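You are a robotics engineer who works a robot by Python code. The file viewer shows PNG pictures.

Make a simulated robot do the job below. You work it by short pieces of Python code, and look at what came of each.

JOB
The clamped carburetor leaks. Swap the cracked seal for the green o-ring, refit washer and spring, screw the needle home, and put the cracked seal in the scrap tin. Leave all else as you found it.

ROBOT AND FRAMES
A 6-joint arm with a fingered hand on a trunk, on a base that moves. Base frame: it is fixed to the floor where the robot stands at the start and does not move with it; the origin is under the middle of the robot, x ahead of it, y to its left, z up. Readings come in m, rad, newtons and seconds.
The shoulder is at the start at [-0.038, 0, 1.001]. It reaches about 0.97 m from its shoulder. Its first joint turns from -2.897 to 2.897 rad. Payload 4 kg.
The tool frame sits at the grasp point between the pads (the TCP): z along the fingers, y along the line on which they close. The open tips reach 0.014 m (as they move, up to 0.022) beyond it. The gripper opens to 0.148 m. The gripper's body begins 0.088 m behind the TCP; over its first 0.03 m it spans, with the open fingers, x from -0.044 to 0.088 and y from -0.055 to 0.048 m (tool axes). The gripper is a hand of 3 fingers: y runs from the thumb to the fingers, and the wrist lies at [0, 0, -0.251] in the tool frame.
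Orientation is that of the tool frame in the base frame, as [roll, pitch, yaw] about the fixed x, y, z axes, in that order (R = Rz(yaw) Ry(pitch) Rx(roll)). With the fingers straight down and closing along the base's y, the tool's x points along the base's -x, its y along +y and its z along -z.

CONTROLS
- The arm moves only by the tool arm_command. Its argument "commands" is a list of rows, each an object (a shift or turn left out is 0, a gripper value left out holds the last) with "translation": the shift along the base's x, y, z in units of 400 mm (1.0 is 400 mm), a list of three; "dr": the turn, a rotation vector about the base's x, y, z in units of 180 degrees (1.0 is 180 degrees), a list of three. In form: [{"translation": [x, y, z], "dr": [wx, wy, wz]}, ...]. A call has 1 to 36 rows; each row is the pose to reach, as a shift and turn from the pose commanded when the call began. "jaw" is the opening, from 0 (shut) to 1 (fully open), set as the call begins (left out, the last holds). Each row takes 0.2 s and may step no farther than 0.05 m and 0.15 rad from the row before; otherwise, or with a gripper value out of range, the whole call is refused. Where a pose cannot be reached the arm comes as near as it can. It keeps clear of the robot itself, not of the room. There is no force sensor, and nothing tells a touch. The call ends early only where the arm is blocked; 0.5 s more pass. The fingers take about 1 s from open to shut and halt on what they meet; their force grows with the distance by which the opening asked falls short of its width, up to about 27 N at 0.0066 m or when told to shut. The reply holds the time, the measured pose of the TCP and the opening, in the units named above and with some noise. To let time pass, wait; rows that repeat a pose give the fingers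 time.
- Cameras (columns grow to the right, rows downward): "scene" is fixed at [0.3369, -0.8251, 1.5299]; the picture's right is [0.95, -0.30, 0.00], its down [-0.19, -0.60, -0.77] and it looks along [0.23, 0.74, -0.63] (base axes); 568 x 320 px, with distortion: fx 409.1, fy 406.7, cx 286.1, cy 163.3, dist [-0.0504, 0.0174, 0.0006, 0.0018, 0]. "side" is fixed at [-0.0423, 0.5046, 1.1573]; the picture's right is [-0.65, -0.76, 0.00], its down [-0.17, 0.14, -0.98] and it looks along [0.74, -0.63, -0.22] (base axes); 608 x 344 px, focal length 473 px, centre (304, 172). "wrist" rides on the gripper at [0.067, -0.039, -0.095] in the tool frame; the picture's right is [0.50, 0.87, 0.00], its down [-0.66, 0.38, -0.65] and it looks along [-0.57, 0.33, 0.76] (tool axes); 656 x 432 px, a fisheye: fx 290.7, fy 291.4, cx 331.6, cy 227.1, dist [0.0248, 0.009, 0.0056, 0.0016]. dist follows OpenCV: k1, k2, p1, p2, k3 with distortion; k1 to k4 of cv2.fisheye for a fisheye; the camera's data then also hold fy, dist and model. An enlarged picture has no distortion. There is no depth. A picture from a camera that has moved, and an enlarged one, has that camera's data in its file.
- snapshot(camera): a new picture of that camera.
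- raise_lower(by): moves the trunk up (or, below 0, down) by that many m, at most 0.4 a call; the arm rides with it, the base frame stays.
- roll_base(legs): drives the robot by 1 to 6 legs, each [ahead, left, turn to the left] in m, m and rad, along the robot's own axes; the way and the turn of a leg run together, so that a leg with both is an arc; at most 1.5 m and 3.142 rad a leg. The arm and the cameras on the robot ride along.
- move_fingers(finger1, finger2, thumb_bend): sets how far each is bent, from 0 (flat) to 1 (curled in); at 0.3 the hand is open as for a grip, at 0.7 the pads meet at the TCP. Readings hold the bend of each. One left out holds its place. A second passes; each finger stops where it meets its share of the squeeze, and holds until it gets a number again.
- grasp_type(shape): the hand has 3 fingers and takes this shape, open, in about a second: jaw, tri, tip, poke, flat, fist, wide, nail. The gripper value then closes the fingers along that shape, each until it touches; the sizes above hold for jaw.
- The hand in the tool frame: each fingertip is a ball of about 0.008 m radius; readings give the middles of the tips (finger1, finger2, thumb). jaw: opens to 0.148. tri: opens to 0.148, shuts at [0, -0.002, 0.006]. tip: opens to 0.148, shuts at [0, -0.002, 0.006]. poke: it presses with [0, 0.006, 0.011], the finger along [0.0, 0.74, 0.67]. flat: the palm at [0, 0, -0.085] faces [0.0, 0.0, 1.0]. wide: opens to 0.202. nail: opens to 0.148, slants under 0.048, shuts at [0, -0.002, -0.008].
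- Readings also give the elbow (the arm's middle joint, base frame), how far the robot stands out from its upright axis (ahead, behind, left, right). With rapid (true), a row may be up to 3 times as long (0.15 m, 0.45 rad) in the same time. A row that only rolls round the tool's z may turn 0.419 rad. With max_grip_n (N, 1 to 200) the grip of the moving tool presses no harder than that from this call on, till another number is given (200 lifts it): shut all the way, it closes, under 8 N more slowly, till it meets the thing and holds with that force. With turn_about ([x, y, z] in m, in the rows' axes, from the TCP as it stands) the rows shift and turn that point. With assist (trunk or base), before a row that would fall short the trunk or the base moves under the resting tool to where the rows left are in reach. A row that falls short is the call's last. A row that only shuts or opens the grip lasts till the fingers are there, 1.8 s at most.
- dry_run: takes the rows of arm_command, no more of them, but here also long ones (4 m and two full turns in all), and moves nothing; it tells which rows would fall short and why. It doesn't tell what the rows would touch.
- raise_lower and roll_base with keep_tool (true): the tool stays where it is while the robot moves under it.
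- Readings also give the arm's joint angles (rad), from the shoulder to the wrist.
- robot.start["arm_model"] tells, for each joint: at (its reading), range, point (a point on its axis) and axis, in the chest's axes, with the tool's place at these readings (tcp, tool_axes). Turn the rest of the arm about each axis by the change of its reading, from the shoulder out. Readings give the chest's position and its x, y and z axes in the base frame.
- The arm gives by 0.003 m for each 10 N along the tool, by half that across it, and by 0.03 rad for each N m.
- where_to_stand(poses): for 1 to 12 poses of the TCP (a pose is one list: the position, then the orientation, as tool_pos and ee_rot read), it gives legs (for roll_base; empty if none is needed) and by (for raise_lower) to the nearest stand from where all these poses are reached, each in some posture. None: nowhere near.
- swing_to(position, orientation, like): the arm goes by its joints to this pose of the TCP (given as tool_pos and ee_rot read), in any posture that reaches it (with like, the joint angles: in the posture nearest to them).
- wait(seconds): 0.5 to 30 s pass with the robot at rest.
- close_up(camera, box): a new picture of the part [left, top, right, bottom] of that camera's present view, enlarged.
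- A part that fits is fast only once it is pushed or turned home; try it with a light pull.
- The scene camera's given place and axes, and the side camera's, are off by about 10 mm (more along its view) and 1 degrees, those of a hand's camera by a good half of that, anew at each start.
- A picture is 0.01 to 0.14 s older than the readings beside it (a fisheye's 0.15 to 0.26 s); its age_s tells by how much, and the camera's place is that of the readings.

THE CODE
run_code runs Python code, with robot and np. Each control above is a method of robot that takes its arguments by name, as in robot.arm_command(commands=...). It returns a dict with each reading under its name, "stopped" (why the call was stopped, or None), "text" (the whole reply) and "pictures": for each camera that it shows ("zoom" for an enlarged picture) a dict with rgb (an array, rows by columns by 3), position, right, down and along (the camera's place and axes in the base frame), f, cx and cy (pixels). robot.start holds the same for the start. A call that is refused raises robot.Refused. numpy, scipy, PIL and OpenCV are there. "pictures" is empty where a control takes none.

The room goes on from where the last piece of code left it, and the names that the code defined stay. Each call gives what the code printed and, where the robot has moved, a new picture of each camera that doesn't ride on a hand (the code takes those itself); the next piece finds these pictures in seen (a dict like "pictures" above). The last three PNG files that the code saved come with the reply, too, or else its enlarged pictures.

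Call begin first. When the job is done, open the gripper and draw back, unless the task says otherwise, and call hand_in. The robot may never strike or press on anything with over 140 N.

Request:
begin()

```text
The code runs in /workdir/runs/start0.
t: 0.0
tool_pos: [0.3358, -0.2545, 1.0593]
ee_rot: [-3.14, 0.001, 3.141]
grip_width: 0.1481
shape: jaw
bend: [0.3, 0.3, 0.3]
fingertips: [[0.0718, 0.041, 0.0059], [-0.071, 0.0415, 0.0056], [0.0, -0.0821, 0.0064]]
joint angles: [0.693, 0.035, 0.0, 1.635, 0.129, 1.321, -2.286]
elbow: [0.0745, -0.0331, 1.359]
trunk travel left (down, up): [-0.15, 0.167]
robot x, y, heading: [-0.0022, -0.004, 0.001]
stands out: [0.42, 0.316, 0.361, 0.346]
chest position: [-0.067, -0.0005, 1.0067]
chest axes: [[0.9806, 0.0, -0.196], [0.0, 1.0, 0.0], [0.196, 0.0, 0.9806]]
at 0 s; pictures: scene, side
```

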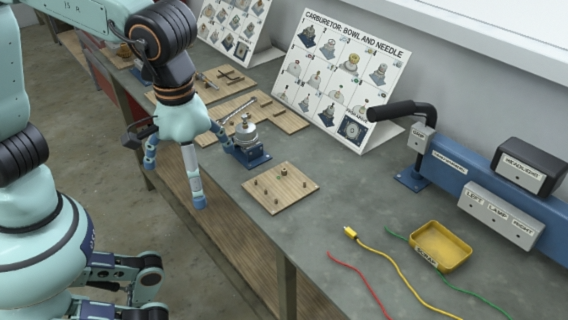

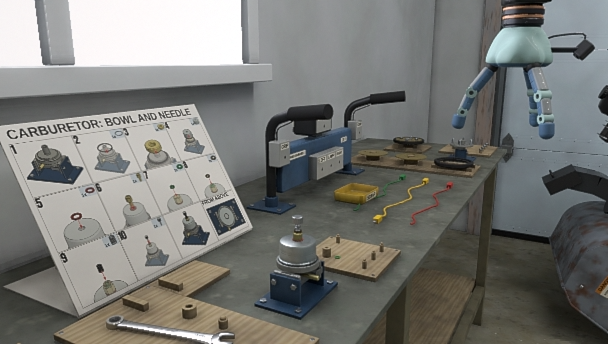

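```python
from PIL import Image
import json
def save(p,name,scale=1):
    im=Image.fromarray(np.asarray(p['rgb'] if isinstance(p,dict) else p).astype('uint8'))
    if scale!=1: im=im.resize((int(im.width*scale),int(im.height*scale)),Image.LANCZOS)
    im.save(name)
print({k:v for k,v in robot.start.items() if k not in('pictures',)})
r=robot.close_up(camera='side',box=[0,95,260,315]); save(r['pictures']['zoom'],'a.png'); print(r['text'], r['pictures']['zoom']['rgb'].shape)
r=robot.close_up(camera='scene',box=[260,0,420,160]); save(r['pictures']['zoom'],'b.png')
r=robot.close_up(camera='side',box=[240,200,420,330]); save(r['pictures']['zoom'],'c.png')
```

```text
{'stopped': None, 'text': 't: 0.0\ntool_pos: [0.3358, -0.2545, 1.0593]\nee_rot: [-3.14, 0.001, 3.141]\ngrip_width: 0.1481\nshape: jaw\nbend: [0.3, 0.3, 0.3]\nfingertips: [[0.0718, 0.041, 0.0059], [-0.071, 0.0415, 0.0056], [0.0, -0.0821, 0.0064]]\njoint angles: [0.693, 0.035, 0.0, 1.635, 0.129, 1.321, -2.286]\nelbow: [0.0745, -0.0331, 1.359]\ntrunk travel left (down, up): [-0.15, 0.167]\nrobot x, y, heading: [-0.0022, -0.004, 0.001]\nstands out: [0.42, 0.316, 0.361, 0.346]\nchest position: [-0.067, -0.0005, 1.0067]\nchest axes: [[0.9806, 0.0, -0.196], [0.0, 1.0, 0.0], [0.196, 0.0, 0.9806]]', 't': 0.0, 'tool_pos': [0.3358, -0.2545, 1.0593], 'ee_rot': [-3.14, 0.001, 3.141], 'grip_width': 0.1481, 'shape': 'jaw', 'bend': [0.3, 0.3, 0.3], 'fingertips': [[0.0718, 0.041, 0.0059], [-0.071, 0.0415, 0.0056], [0.0, -0.0821, 0.0064]], 'joint angles': [0.693, 0.035, 0.0, 1.635, 0.129, 1.321, -2.286], 'elbow': [0.0745, -0.0331, 1.359], 'trunk travel left (down, up)': [-0.15, 0.167], 'robot x, y, heading': [-0.0022, -0.004, 0.001], 'stands out': [0.42, 0.316, 0.361, 0.346], 'chest position': [-0.067, -0.0005, 1.0067], 'chest axes':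 [[0.9806, 0.0, -0.196], [0.0, 1.0, 0.0], [0.196, 0.0, 0.9806]], 'arm_model': {'at': [0.69307, 0.03491, 0.0, 1.63502, 0.1295, 1.32104, -2.28656], 'range': [[-2.86234, 2.86234], [-1.46608, 2.05949], [0.0, 0.0], [0.03491, 2.56563], [-2.86234, 2.86234], [-2.00713, 2.00713], [-3.00197, 3.00197]], 'point': [[0.03, 0.0, -0.1675], [0.03, 0.0, 0.0], [0.033, -0.0025, 0.1123], [0.0693, -0.0326, 0.3728], [0.1568, -0.1053, 0.3997], [0.3367, -0.2548, 0.3765], [0.3504, -0.2548, 0.3079]], 'axis': [[0.0, 0.0, -1.0], [0.639, 0.7692, 0.0], [0.0, 0.0, 0.0], [0.639, 0.7692, 0.0], [0.7655, -0.6358, -0.0989], [0.6434, 0.7546, 0.1286], [0.196, -0.0001, -0.9806]], 'slides': [False, False, False, False, False, False, False], 'tcp': [0.3858, -0.2548, 0.1307], 'tool_axes': [[-0.9806, 0.0, -0.196], [0.0, 1.0, -0.0001], [0.196, -0.0001, -0.9806]]}}
1.56 times; it has an f, cx and cy of its own (344, 608, 3)
at 0 s; pictures: a.png, b.png, c.png
```

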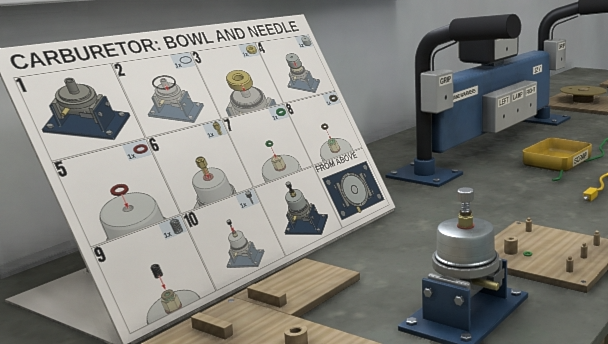

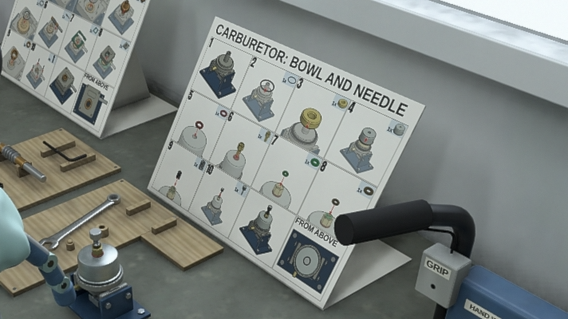

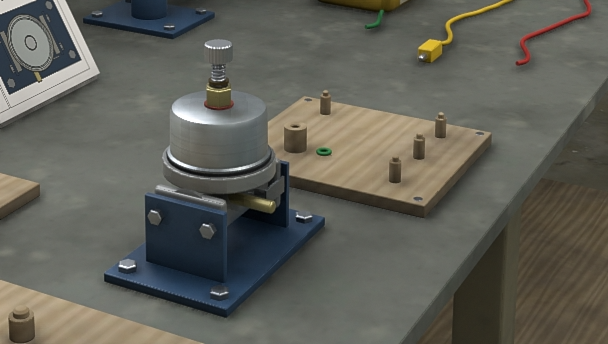

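```python
r=robot.close_up(camera='side',box=[60,170,230,300]); save(r['pictures']['zoom'],'a.png',2); print(r['text'])
r=robot.close_up(camera='side',box=[270,208,325,263]); save(r['pictures']['zoom'],'b.png',2); print(r['text'])
r=robot.close_up(camera='scene',box=[225,105,330,220]); save(r['pictures']['zoom'],'c.png',2); print(r['text'])
```

```text
2.65 times; it has an f, cx and cy of its own
6.25 times; it has an f, cx and cy of its own
2.75 times; it has an f, cx and cy of its own
at 0 s; pictures: a.png, b.png, c.png
```

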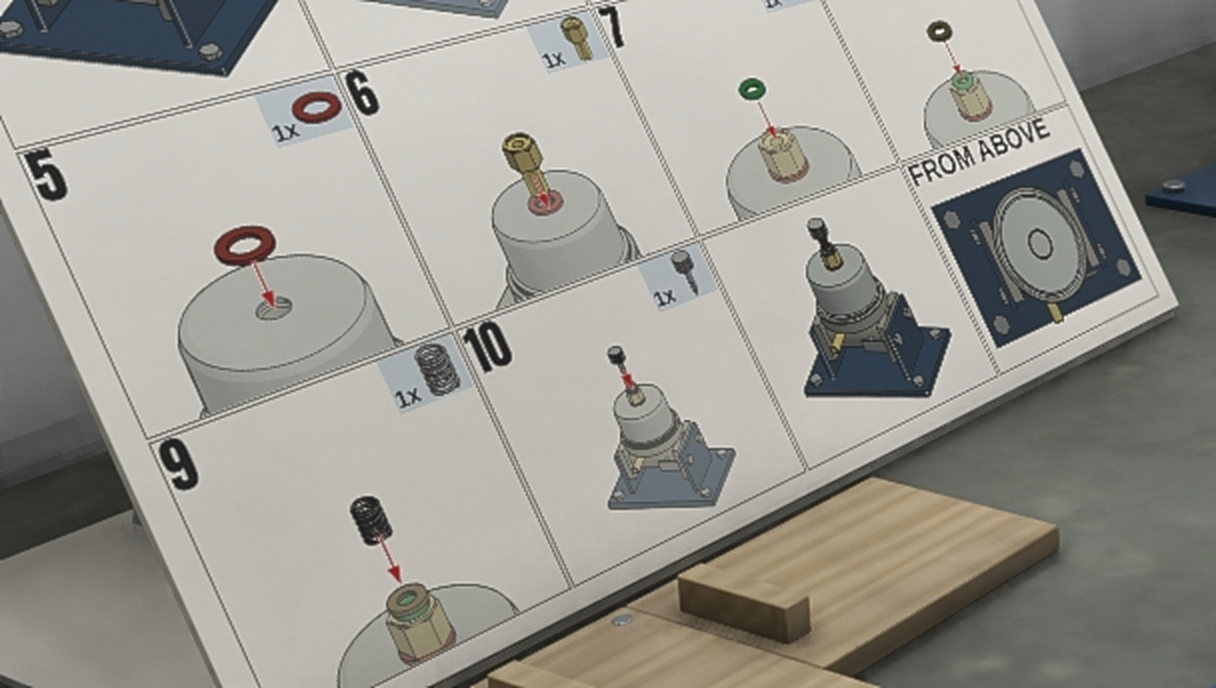

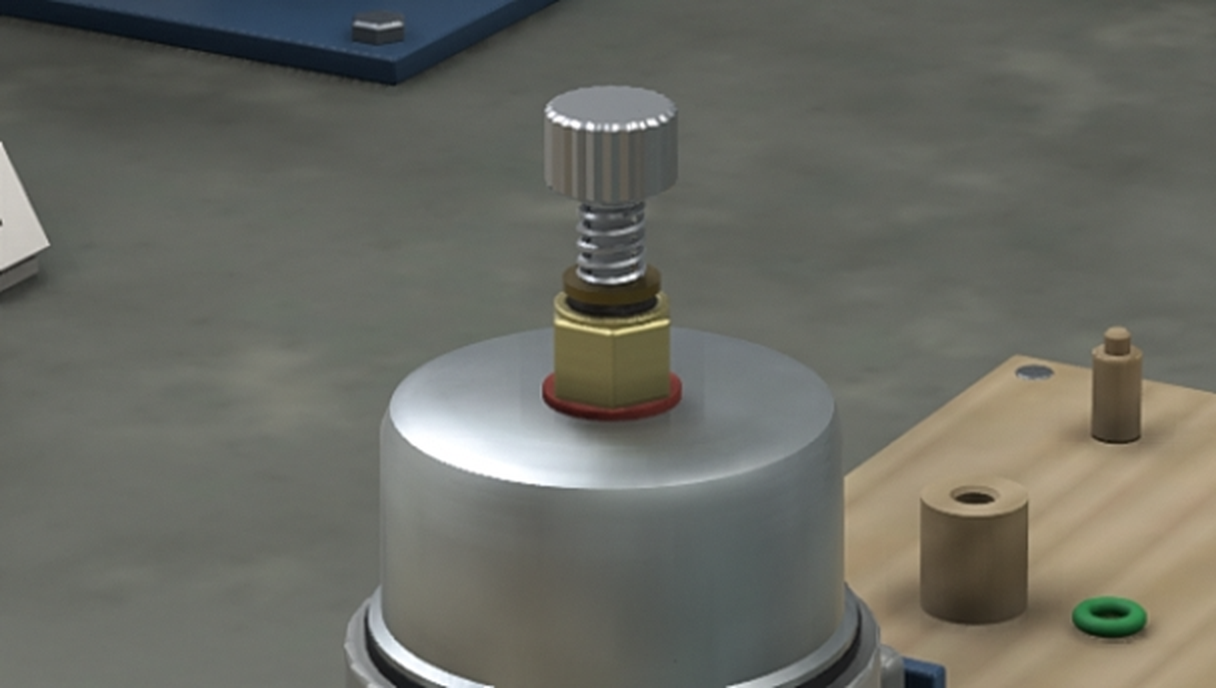

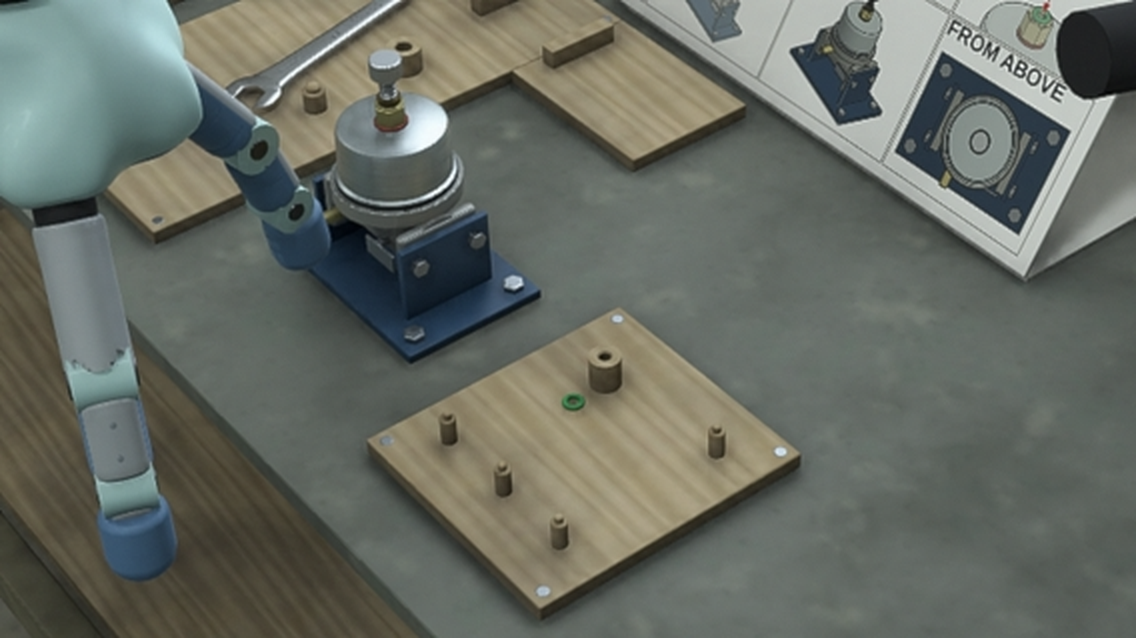

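```python
r=robot.close_up(camera='scene',box=[370,190,510,300]); save(r['pictures']['zoom'],'a.png',1.5); print(r['text'])
r=robot.snapshot(camera='wrist'); save(r['pictures']['wrist'],'b.png',1.5); print(r['text']); print({k:v for k,v in r['pictures']['wrist'].items() if k!='rgb'})
r=robot.close_up(camera='scene',box=[280,60,400,150]); save(r['pictures']['zoom'],'c.png',2); print(r['text']);print({k:v for k,v in r['pictures']['zoom'].items() if k!='rgb'})
print(r.keys())
```

```text
2.83 times; it has an f, cx and cy of its own
taken
{'position': array([ 0.2696, -0.2944,  1.1537]), 'right': array([-0.5007,  0.8656,  0.0009]), 'down': array([0.6554, 0.3784, 0.6537]), 'along': array([ 0.5655,  0.3279, -0.7568]), 'f': 290.7, 'cx': 331.6, 'cy': 227.1, 'fy': 291.4, 'dist': array([0.0248, 0.009 , 0.0056, 0.0016]), 'model': 'fisheye', 'age_s': 0.198}
3.50 times; it has an f, cx and cy of its own
{'position': array([ 0.3369, -0.8251,  1.5299]), 'right': array([ 0.9529, -0.3034,  0.    ]), 'down': array([-0.1925, -0.6044, -0.7731]), 'along': array([ 0.2346,  0.7366, -0.6343]), 'f': 1431.7, 'cx': 94.4, 'cy': 365.9, 'age_s': 0.046}
dict_keys(['stopped', 'text', '3.50 times; it has an f, cx and cy of its own', 'pictures'])
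at 0 s; pictures: a.png, b.png, c.png
```

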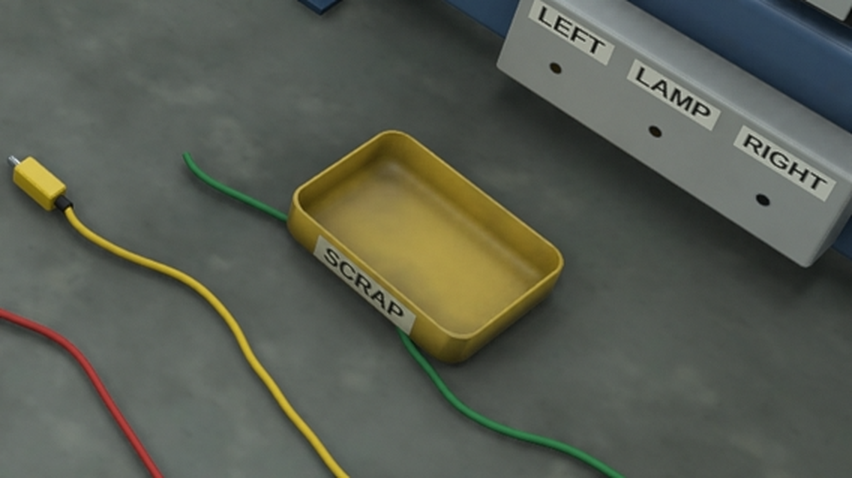

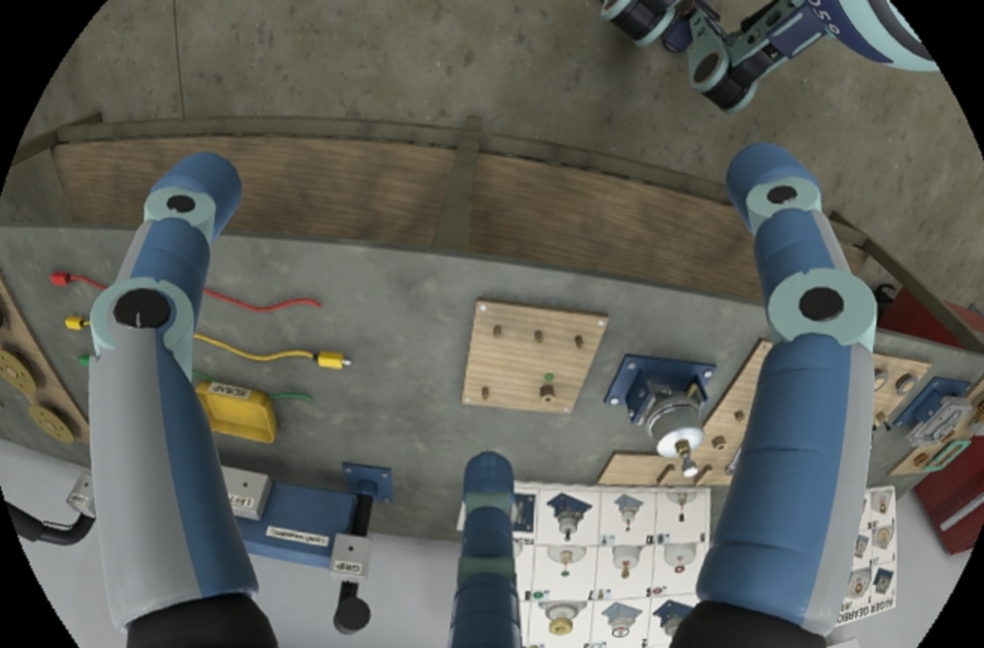

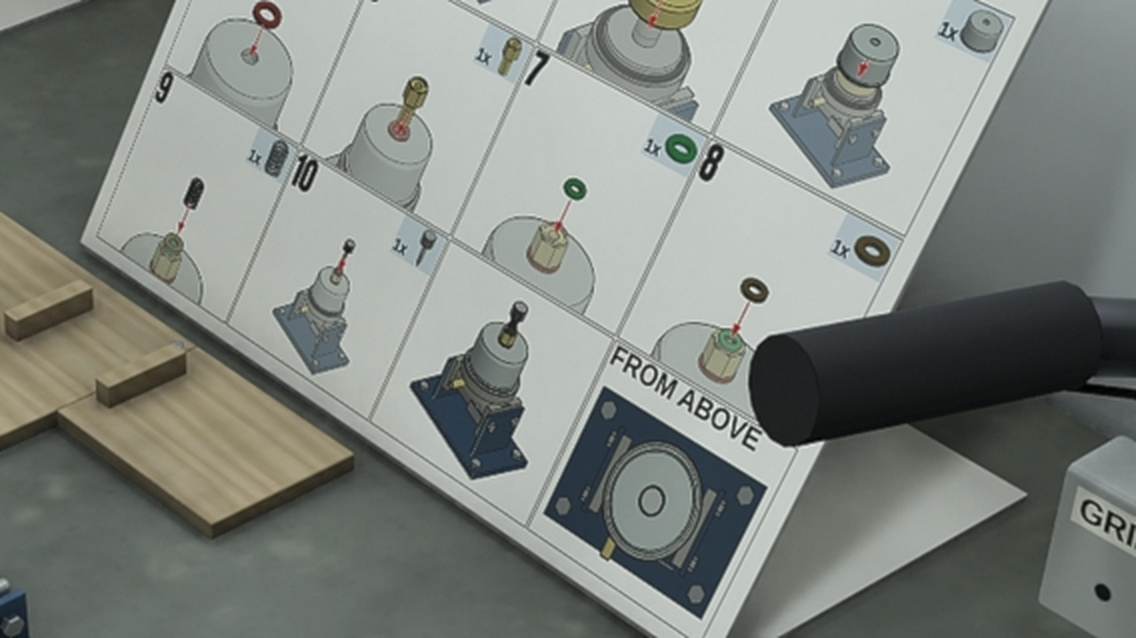

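```python
import cv2
from scipy.spatial.transform import Rotation as Rot
np.set_printoptions(precision=4,suppress=True,linewidth=150)
def camR(p): return np.array([p['right'],p['down'],p['along']],float).T
def ray(p,u,v):
    f=p['f']; fy=p.get('fy',f)
    if 'dist' in p and p.get('dist') is not None:
        K=np.array([[f,0,p['cx']],[0,fy,p['cy']],[0,0,1.]])
        pt=np.array([[[u,v]]],float)
        if p.get('model')=='fisheye': x,y=cv2.fisheye.undistortPoints(pt,K,np.array(p['dist'],float))[0,0]
        else: x,y=cv2.undistortPoints(pt,K,np.array(p['dist'],float))[0,0]
    else: x,y=(u-p['cx'])/f,(v-p['cy'])/fy
    d=camR(p)@np.array([x,y,1.]); return np.array(p['position'],float),d/np.linalg.norm(d)
def proj(p,X):
    X=np.atleast_2d(X); c=(X-np.array(p['position']))@camR(p)
    f=p['f']; fy=p.get('fy',f)
    K=np.array([[f,0,p['cx']],[0,fy,p['cy']],[0,0,1.]])
    if p.get('dist') is not None:
        if p.get('model')=='fisheye': return cv2.fisheye.projectPoints(c[None],np.zeros(3),np.zeros(3),K,np.array(p['dist'],float))[0][0]
        return cv2.projectPoints(c,np.zeros(3),np.zeros(3),K,np.array(p['dist'],float))[0][:,0]
    return np.c_[c[:,0]/c[:,2]*f+p['cx'],c[:,1]/c[:,2]*fy+p['cy']]
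def tri(rays):
    A=np.zeros((3,3));b=np.zeros(3)
    for o,d in rays:
        M=np.eye(3)-np.outer(d,d);A+=M;b+=M@o
    X=np.linalg.solve(A,b)
    return X,[float(np.linalg.norm(np.cross(X-o,d))) for o,d in rays]
def onz(r,z): o,d=r; return o+d*(z-o[2])/d[2]
S1=robot.close_up(camera='side',box=[240,200,420,330])['pictures']['zoom']
C1=robot.close_up(camera='scene',box=[225,105,330,220])['pictures']['zoom']
pts={'knob':((218,44),(385/2,59/2)),'oring':((324,151),(573/2,401/2)),'holder':((295,126),(604/2,356/2)),'pegA':((325,91),(716/2,427/2)),'peg1':((395,158),(448/2,414/2)),'peg2':((419,135),(502/2,463/2)),'peg3':((441,114),(559/2,516/2))}
for k,(a,b) in pts.items(): print(k,*tri([ray(S1,*a),ray(C1,*b)]))
print(tri([ray(robot.start['pictures']['side'],356,190),ray(robot.start['pictures']['scene'],441,243)]))
```

```text
knob [0.4997 0.067  0.9393] [0.013132885597573316, 0.013132885597573248]
oring [ 0.5486 -0.0662  0.8208] [0.014936031396470765, 0.014936031396470628]
holder [ 0.5675 -0.0567  0.8361] [0.014586874330316094, 0.014586874330316187]
pegA [ 0.6013 -0.1199  0.8368] [0.013925610766197579, 0.013925610766197654]
peg1 [ 0.487  -0.0706  0.8338] [0.01472915340721732, 0.014729153407217283]
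peg2 [ 0.5016 -0.1108  0.8347] [0.014712867368139905, 0.014712867368140013]
peg3 [ 0.5163 -0.1513  0.8353] [0.014491557533172775, 0.014491557533172952]
(array([ 0.8126, -0.3954,  0.8384]), [0.0143155031497448, 0.01431550314974483])
at 0 s; pictures: 011_zoom.png, 012_zoom.png
```

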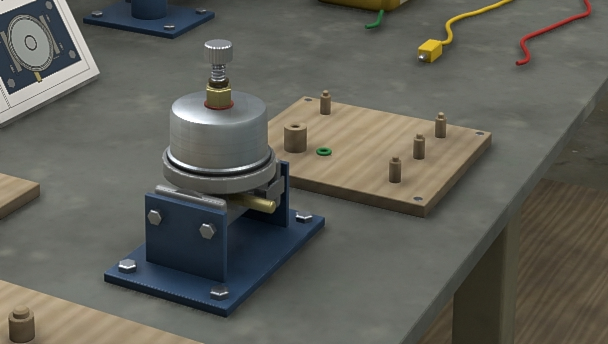

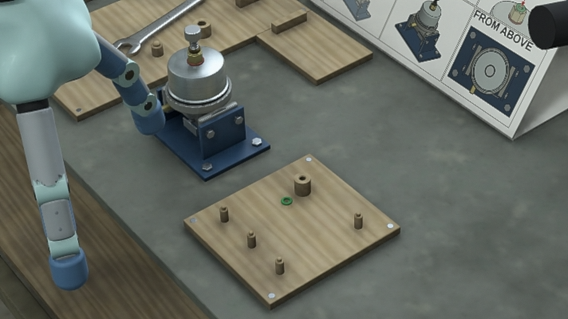

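```python
def Rof(r): return Rot.from_euler('xyz',r['ee_rot'])
def meas(n=4):
    rs=[robot.wait(seconds=0.5) for i in range(n)]
    P=np.array([r['tool_pos'] for r in rs]); Rr=Rot.concatenate([Rof(r) for r in rs])
    return P.mean(0),Rr.mean(),rs
P,R,rs=meas(10)
print(P,np.std([r['tool_pos'] for r in rs],axis=0),R.as_euler('xyz'))
for r in rs[:5]: print(r['tool_pos'],r['ee_rot'],r['grip_width'],r['fingertips'],r['joint angles'])
print(rs[-1]['text'])
for i in range(4):
    p=robot.snapshot(camera='wrist')['pictures']['wrist']; print(p['position'],p['along'])
```

```text
[ 0.3358 -0.2545  1.0593] [0. 0. 0.] [-3.14   0.001  3.141]
[0.3358, -0.2545, 1.0593] [-3.14, 0.001, 3.141] 0.1481 [[0.0718, 0.041, 0.0059], [-0.071, 0.0415, 0.0056], [0.0, -0.0821, 0.0064]] [0.693, 0.035, 0.0, 1.635, 0.129, 1.321, -2.286]
[0.3359, -0.2545, 1.0593] [-3.14, 0.001, 3.141] 0.1481 [[0.0718, 0.041, 0.0059], [-0.071, 0.0415, 0.0056], [0.0, -0.0821, 0.0064]] [0.693, 0.035, 0.0, 1.635, 0.129, 1.321, -2.286]
[0.3358, -0.2545, 1.0593] [-3.14, 0.001, 3.141] 0.1481 [[0.0718, 0.041, 0.0059], [-0.071, 0.0415, 0.0056], [0.0, -0.0821, 0.0064]] [0.693, 0.035, 0.0, 1.635, 0.129, 1.321, -2.286]
[0.3358, -0.2545, 1.0593] [-3.14, 0.001, 3.141] 0.1481 [[0.0718, 0.041, 0.0059], [-0.071, 0.0415, 0.0056], [0.0, -0.0821, 0.0064]] [0.693, 0.035, 0.0, 1.635, 0.129, 1.321, -2.286]
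[0.3359, -0.2545, 1.0593] [-3.14, 0.001, 3.141] 0.1481 [[0.0718, 0.041, 0.0059], [-0.071, 0.0415, 0.0056], [0.0, -0.0821, 0.0064]] [0.693, 0.035, 0.0, 1.635, 0.129, 1.321, -2.286]
t: 5.1
tool_pos: [0.3359, -0.2545, 1.0593]
ee_rot: [-3.14, 0.001, 3.141]
grip_width: 0.1481
shape: jaw
bend: [0.3, 0.3, 0.3]
fingertips: [[0.0718, 0.041, 0.0059], [-0.071, 0.0415, 0.0056], [0.0, -0.0821, 0.0064]]
joint angles: [0.693, 0.035, 0.0, 1.635, 0.129, 1.321, -2.286]
elbow: [0.0745, -0.0331, 1.359]
trunk travel left (down, up): [-0.15, 0.167]
robot x, y, heading: [-0.0022, -0.004, 0.001]
stands out: [0.42, 0.316, 0.361, 0.346]
chest position: [-0.067, -0.0005, 1.0067]
chest axes: [[0.9806, 0.0, -0.196], [0.0, 1.0, 0.0], [0.196, 0.0, 0.9806]]
[ 0.2696 -0.2944  1.1537] [ 0.5655  0.3279 -0.7568]
[ 0.2696 -0.2944  1.1537] [ 0.5655  0.3279 -0.7568]
[ 0.2696 -0.2944  1.1537] [ 0.5655  0.3279 -0.7568]
[ 0.2696 -0.2944  1.1537] [ 0.5655  0.3279 -0.7568]
at 5 s; pictures: scene, side
```

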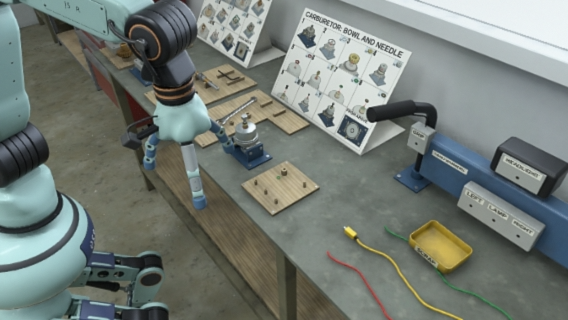

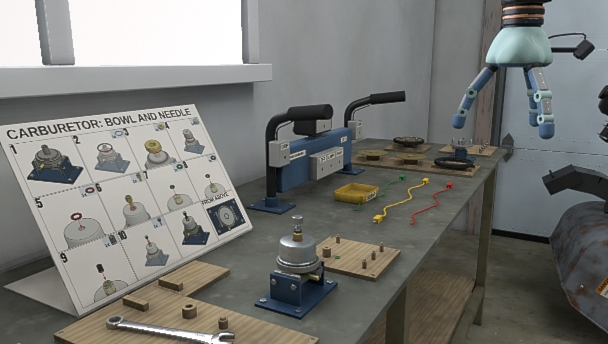

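```python
R0=Rot.from_matrix(np.diag([-1.,1,-1]))
def Rt(yawdeg): return Rot.from_euler('z',yawdeg,degrees=True)*R0
last=rs[-1]
def upd(r):
    global last
    last=r
    if r.get('stopped'): print('STOPPED:',r['stopped'])
    return r
def cur(): return np.array(last['tool_pos']),Rof(last)
def yawnow():
    return np.degrees((Rof(last)*R0.inv()).as_rotvec())
def st(tag=''):
    print(tag,'t',last['t'],'pos',last['tool_pos'],'rv',np.round(yawnow(),2),'w',last['grip_width'],'j',last['joint angles'])
def rel(d=(0,0,0),w=(0,0,0),step=0.02,astep=0.12,hold=0,ease=True,**kw):
    d=np.array(d,float);w=np.array(w,float)
    n=max(1,int(np.ceil(np.linalg.norm(d)/step-1e-9)),int(np.ceil(np.linalg.norm(w)/astep-1e-9)))
    k=int(np.ceil(n/(34-hold))); m=int(np.ceil(n/k))
    for j in range(k):
        rows=[{'translation':list(d/k*(i+1)/m/0.4),'dr':list(w/k*(i+1)/m/np.pi)} for i in range(m)]
        if j==k-1: rows+= [rows[-1]]*hold
        r=upd(robot.arm_command(commands=rows,**kw))
        if r.get('stopped'): break
    return r
def go(P,Rg=None,fine=1,tol=0.00015,**kw):
    if Rg is not None and not isinstance(Rg,Rot): Rg=Rt(Rg)
    if Rg is None: Rg=cur()[1]
    for i in range(1+fine):
        p,R=cur(); d=np.array(P)-p; w=(Rg*R.inv()).as_rotvec()
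        if i>0 and np.linalg.norm(d)<tol and np.linalg.norm(w)<0.002: break
        r=rel(d,w,hold=1,**kw)
        if r.get('stopped'): break
    return r
r=upd(robot.grasp_type(shape='nail')); print(r['text'])
r=go([0.46,-0.10,1.04],30,fine=0); print(r['text']); st()
print(r['pictures'].keys())
p=robot.snapshot(camera='wrist')['pictures']['wrist']; save(p,'a.png',1.5)
```

```text
t: 6.0
tool_pos: [0.3358, -0.2545, 1.0593]
ee_rot: [-3.14, 0.001, 3.141]
grip_width: 0.1481
shape: nail
bend: [0.3, 0.3, 0.3]
fingertips: [[0.0718, 0.041, 0.0059], [-0.071, 0.0415, 0.0056], [0.0, -0.0821, 0.0064]]
joint angles: [0.693, 0.035, 0.0, 1.635, 0.129, 1.321, -2.286]
elbow: [0.0745, -0.0331, 1.359]
trunk travel left (down, up): [-0.15, 0.167]
robot x, y, heading: [-0.0022, -0.004, 0.001]
stands out: [0.42, 0.316, 0.361, 0.346]
chest position: [-0.067, -0.0005, 1.0067]
chest axes: [[0.9806, 0.0, -0.196], [0.0, 1.0, 0.0], [0.196, 0.0, 0.9806]]
t: 8.4
tool_pos: [0.4607, -0.0998, 1.04]
ee_rot: [3.136, -0.003, -2.614]
grip_width: 0.1481
shape: nail
bend: [0.3, 0.3, 0.3]
fingertips: [[0.0718, 0.041, 0.0059], [-0.071, 0.0415, 0.0056], [0.0, -0.0821, 0.0064]]
joint angles: [0.227, 0.161, 0.0, 1.466, 0.047, 1.33, -2.332]
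elbow: [0.1278, -0.0251, 1.3347]
joints allow a turn about the tool's z of: [5.236, -0.524]
trunk travel left (down, up): [-0.15, 0.167]
robot x, y, heading: [-0.0022, -0.004, 0.001]
stands out: [0.514, 0.316, 0.361, 0.26]
chest position: [-0.0668, -0.0004, 1.0067]
chest axes: [[0.9806, 0.0, -0.1963], [0.0, 1.0, -0.0001], [0.1963, 0.0001, 0.9806]]
 t 8.4 pos [0.4607, -0.0998, 1.04] rv [ 0.27  0.25 30.23] w 0.1481 j [0.227, 0.161, 0.0, 1.466, 0.047, 1.33, -2.332]
dict_keys([])
at 8 s; pictures: scene, side, a.png
```

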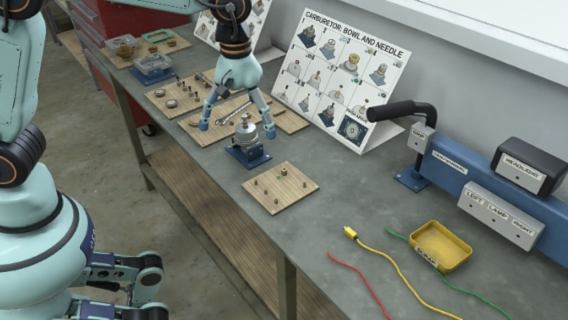

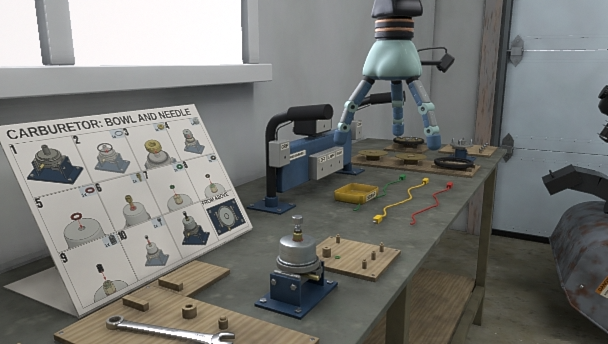

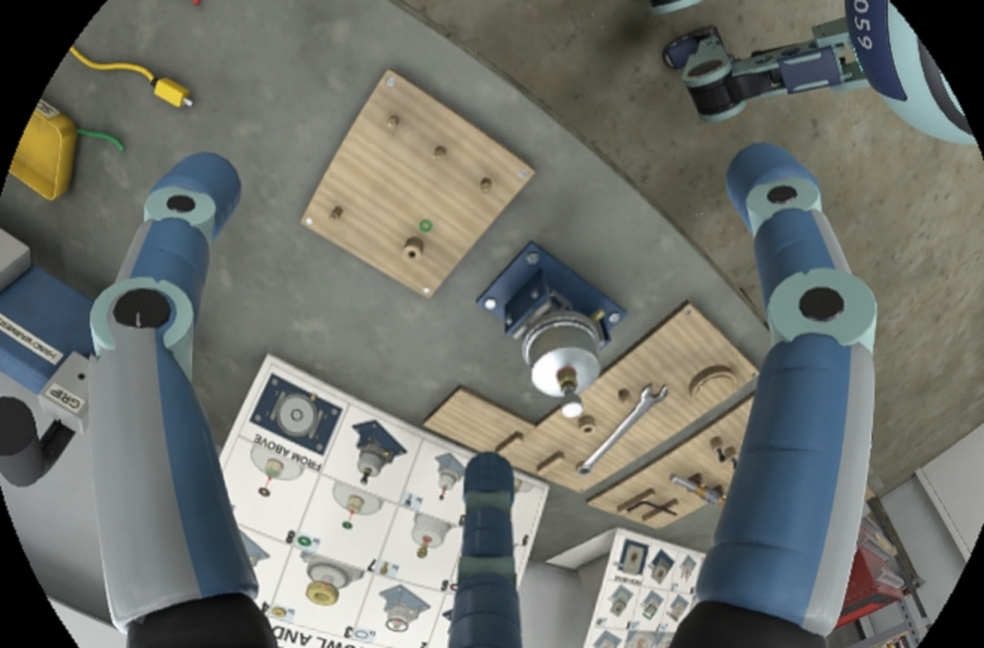

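```python
def jaw(wd,n=3,**kw):
    return upd(robot.arm_command(commands=[{'translation':[0,0,0],'dr':[0,0,0]}]*n,jaw=float(np.clip(wd/0.148,0,1)),**kw))
def zoom(cam,X,half=None,mag=6):
    base={'side':(608,344),'scene':(568,320),'wrist':(656,432)}[cam]
    p=robot.start['pictures'][cam] if cam!='wrist' else robot.snapshot(camera='wrist')['pictures']['wrist']
    u,v=proj(p,X)[0]
    hw,hh=base[0]/2/mag,base[1]/2/mag
    u=np.clip(u,hw,base[0]-hw);v=np.clip(v,hh,base[1]-hh)
    z=robot.close_up(camera=cam,box=[float(u-hw),float(v-hh),float(u+hw),float(v+hh)])['pictures']['zoom']
    z['tool']=cur(); z['cam']=cam
    return z
def mosaic(ims,name,cols=2,scale=1):
    ims=[np.asarray(i['rgb'] if isinstance(i,dict) else i) for i in ims]
    h=max(i.shape[0] for i in ims);w=max(i.shape[1] for i in ims)
    rows=(len(ims)+cols-1)//cols
    M=np.zeros((rows*h,cols*w,3),np.uint8)
    for k,i in enumerate(ims): M[k//cols*h:k//cols*h+i.shape[0],k%cols*w:k%cols*w+i.shape[1]]=i
    save(M,name,scale)
A=[];B=[]
for wd in [0.05,0.035,0.022,0.012,0.0]:
    r=jaw(wd,5); print(wd,r['grip_width'],r['fingertips'],r['bend'],r['tool_pos'])
    if wd<0.04:
        A.append(zoom('side',cur()[0]+[0,0,0.0],mag=5)); B.append(zoom('wrist',cur()[0],mag=3))
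mosaic(A,'a.png');mosaic(B,'b.png')
print({k:v for k,v in B[-1].items() if k!='rgb'})
```

```text
0.05 0.0501 [[0.0283, 0.0168, -0.0067], [-0.027, 0.0171, -0.0069], [-0.0005, -0.033, -0.0067]] [0.6, 0.6, 0.48] [0.4604, -0.1003, 1.0404]
0.035 0.0348 [[0.0212, 0.0124, -0.0093], [-0.0225, 0.0127, -0.0087], [-0.0007, -0.0257, -0.0074]] [0.66, 0.66, 0.53] [0.4604, -0.1003, 1.0404]
0.022 0.0215 [[0.0164, 0.0096, -0.0074], [-0.0153, 0.009, -0.0087], [-0.0004, -0.019, -0.0079]] [0.7, 0.7, 0.57] [0.4604, -0.1003, 1.0404]
0.012 0.0118 [[0.0124, 0.007, -0.0094], [-0.0118, 0.0069, -0.0081], [0.0002, -0.0136, -0.0078]] [0.72, 0.72, 0.6] [0.4604, -0.1003, 1.0404]
0.0 0.0 [[0.0057, 0.0038, -0.0089], [-0.0052, 0.0043, -0.0085], [0.0005, -0.0046, -0.0078]] [0.75, 0.75, 0.82] [0.4604, -0.1003, 1.0403]
{'position': array([ 0.4216, -0.1675,  1.136 ]), 'right': array([-0.8663,  0.4995,  0.0065]), 'down': array([0.3812, 0.6527, 0.6548]), 'along': array([ 0.3228,  0.5697, -0.7558]), 'f': 813.0, 'cx': 332.9, 'cy': 357.4, 'age_s': 0.223, 'tool': (array([ 0.4604, -0.1003,  1.0403]), Rotation.from_matrix(array([[-0.8665, -0.4991, -0.0018],
                            [-0.4991,  0.8665,  0.0031],
                            [ 0.    ,  0.0036, -1.    ]]))), 'cam': 'wrist'}
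at 18 s; pictures: scene, side, a.png, b.png
```

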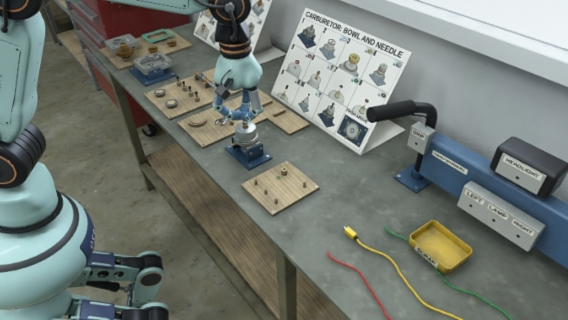

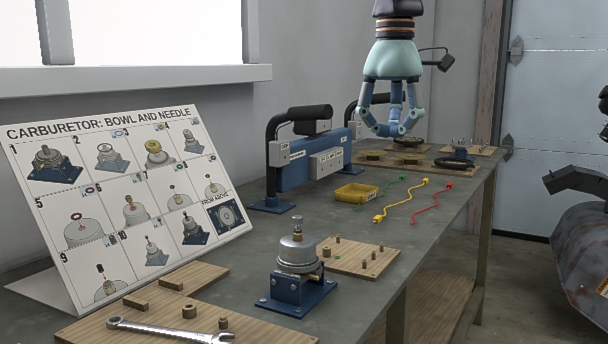

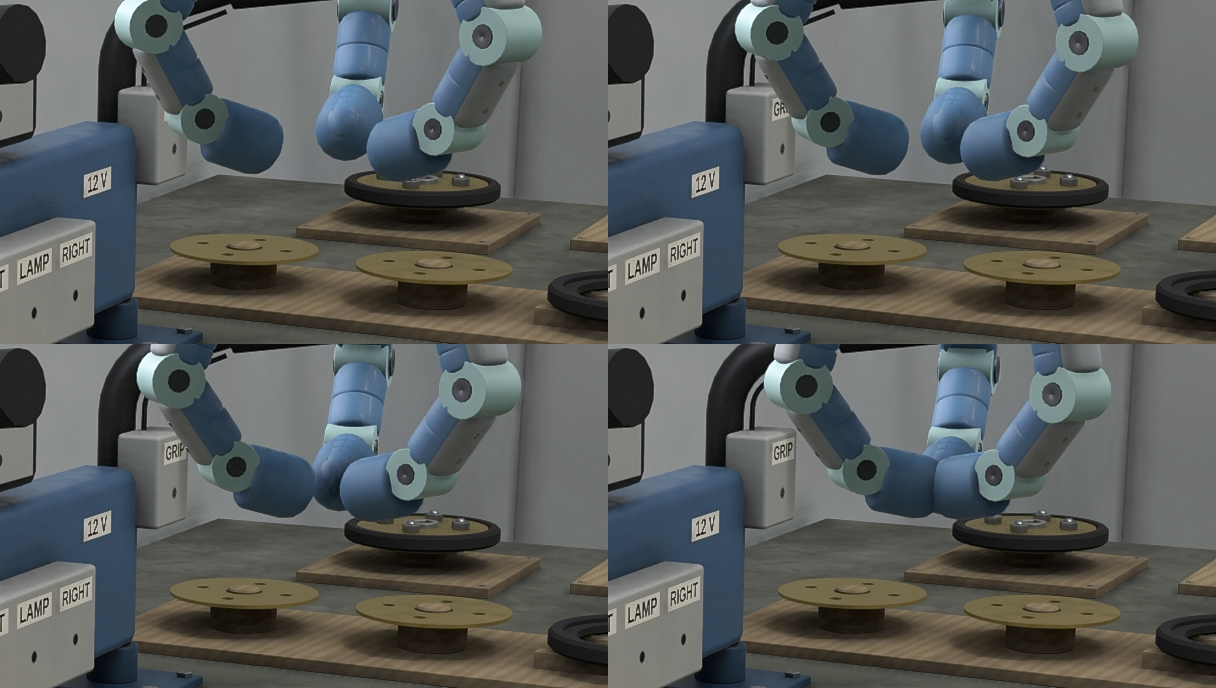

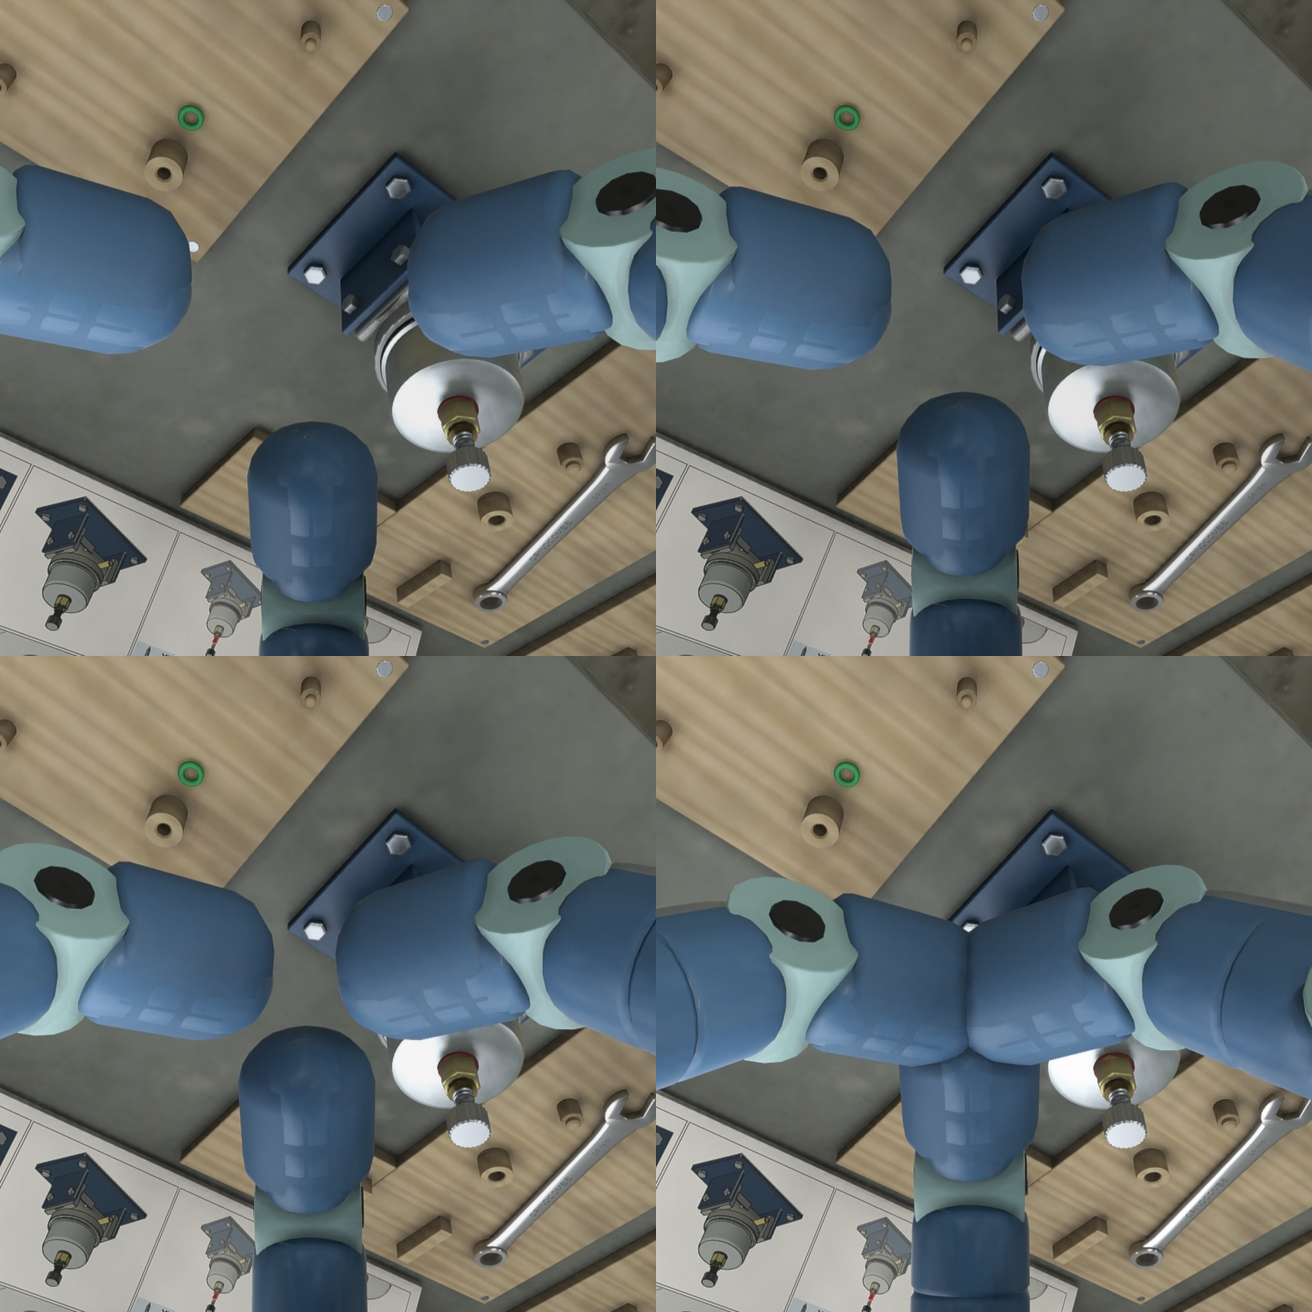

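```python
SC=robot.start['pictures']['scene'];SD=robot.start['pictures']['side']
for k,(a,b) in {'grip end':((328,112),(372,114)),'poster bottom near':((252,229),(361,155)),'poster bottom far':((80,317),(271,93)),'poster top near':((195,104),(410,53))}.items():
    print(k,*tri([ray(SD,*a),ray(SC,*b)]))
jaw(0.148,5)
W=robot.snapshot(camera='wrist')['pictures']['wrist']
W0=robot.start['pictures'].get('wrist')
save(W,'a.png',2)
```

```text
grip end [ 0.7165 -0.2029  1.0668] [0.011649846902752512, 0.011649846902752515]
poster bottom near [ 0.7958 -0.0451  0.8162] [0.016785949593381345, 0.01678594959338151]
poster bottom far [0.6509 0.3552 0.8171] [0.019989260983131606, 0.019989260983131606]
poster top near [0.9282 0.0037 1.0834] [0.012273722533210463, 0.012273722533209958]
at 20 s; pictures: scene, side, a.png
```

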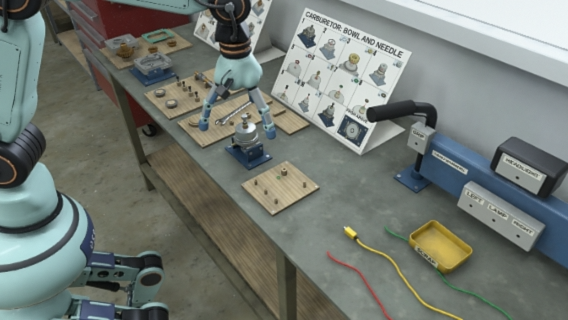

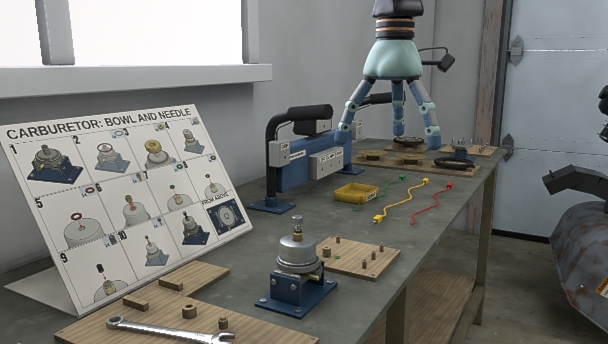

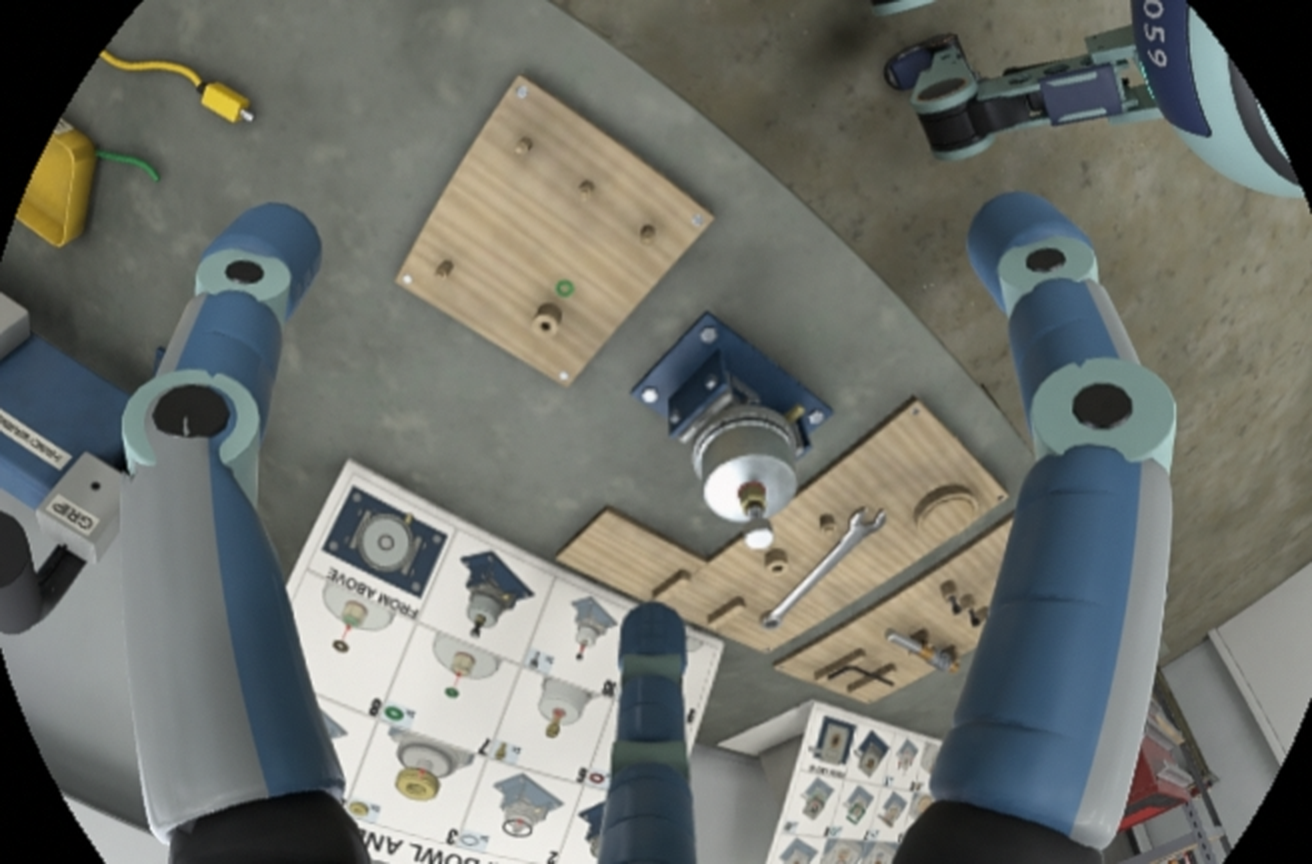

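```python
F={'s1':onz(ray(W,521/2,92/2),0.82),'s2':onz(ray(W,697/2,220/2),0.82),'s3':onz(ray(W,564/2,376/2),0.82),'s4':onz(ray(W,407/2,279/2),0.82),
'oring':onz(ray(W,564/2,288/2),0.821),'holder':onz(ray(W,546/2,325/2),0.836),'knob':onz(ray(W,759/2,537/2),0.94)}
print(F)
def wzoom(X,base=None,mag=6):
    p=base or robot.snapshot(camera='wrist')['pictures']['wrist']
    u,v=proj(p,X)[0]; h=328/mag
    if not(h*0.5<u<656-h*0.5 and h*0.3<v<432-h*0.3): return None
    box=[max(0,u-h),max(0,v-h),min(656,u+h),min(432,v+h)]
    z=robot.close_up(camera='wrist',box=[float(b) for b in box])['pictures']['zoom']
    z['tool']=cur(); z['cam']='wrist'; z['base']={k:v for k,v in p.items() if k!='rgb'}
    return z
views=[]
def collect():
    upd(robot.wait(seconds=0.8))
    b=robot.snapshot(camera='wrist')['pictures']['wrist']; b['tool']=cur()
    v={'base':b}
    for k,X in F.items(): v[k]=wzoom(X,b)
    views.append(v); st()
    return v
v=collect()
mosaic([v[k] for k in F],'a.png',4,0.5)
for k in F: print(k,{a:b for a,b in v[k].items() if a in('f','cx','cy','along','right')},v[k]['rgb'].shape)
go([0.50,-0.06,0.99],-30,fine=0); v=collect()
mosaic([v[k] for k in F if v[k]],'b.png',4,0.5)
```

```text
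{'s1': array([ 0.4971, -0.1785,  0.82  ]), 's2': array([ 0.4548, -0.0684,  0.82  ]), 's3': array([ 0.5788, -0.0202,  0.82  ]), 's4': array([ 0.6212, -0.1308,  0.82  ]), 'oring': array([ 0.5421, -0.0718,  0.821 ]), 'holder': array([ 0.5591, -0.0625,  0.836 ]), 'knob': array([0.4908, 0.0543, 0.94  ])}
 t 20.9 pos [0.4604, -0.1003, 1.0404] rv [ 0.2   0.05 29.94] w 0.1476 j [0.23, 0.159, 0.0, 1.468, 0.049, 1.326, -2.334]
s1 {'right': array([-0.8663,  0.4995,  0.0065]), 'along': array([ 0.3228,  0.5697, -0.7558]), 'f': 1148.9, 'cx': 691.8, 'cy': 1186.1} (656, 656, 3)
s2 {'right': array([-0.8663,  0.4995,  0.0065]), 'along': array([ 0.3228,  0.5697, -0.7558]), 'f': 1435.3, 'cx': 231.0, 'cy': 968.1} (656, 656, 3)
s3 {'right': array([-0.8663,  0.4995,  0.0065]), 'along': array([ 0.3228,  0.5697, -0.7558]), 'f': 1622.4, 'cx': 626.9, 'cy': 564.1} (656, 656, 3)
s4 {'right': array([-0.8663,  0.4995,  0.0065]), 'along': array([ 0.3228,  0.5697, -0.7558]), 'f': 1253.9, 'cx': 980.8, 'cy': 781.6} (656, 656, 3)
oring {'right': array([-0.8663,  0.4995,  0.0065]), 'along': array([ 0.3228,  0.5697, -0.7558]), 'f': 1516.9, 'cx': 619.2, 'cy': 804.9} (656, 656, 3)
holder {'right': array([-0.8663,  0.4995,  0.0065]), 'along': array([ 0.3228,  0.5697, -0.7558]), 'f': 1562.0, 'cx': 676.4, 'cy': 709.6} (656, 656, 3)
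knob {'right': array([-0.8663,  0.4995,  0.0065]), 'along': array([ 0.3228,  0.5697, -0.7558]), 'f': 1624.2, 'cx': 39.0, 'cy': 77.9} (656, 656, 3)
 t 24.2 pos [0.5018, -0.0606, 0.9903] rv [ -0.04   0.19 -29.77] w 0.1476 j [0.124, 0.272, 0.0, 1.435, 0.023, 1.241, -1.18]
at 24 s; pictures: scene, side, a.png, b.png
```

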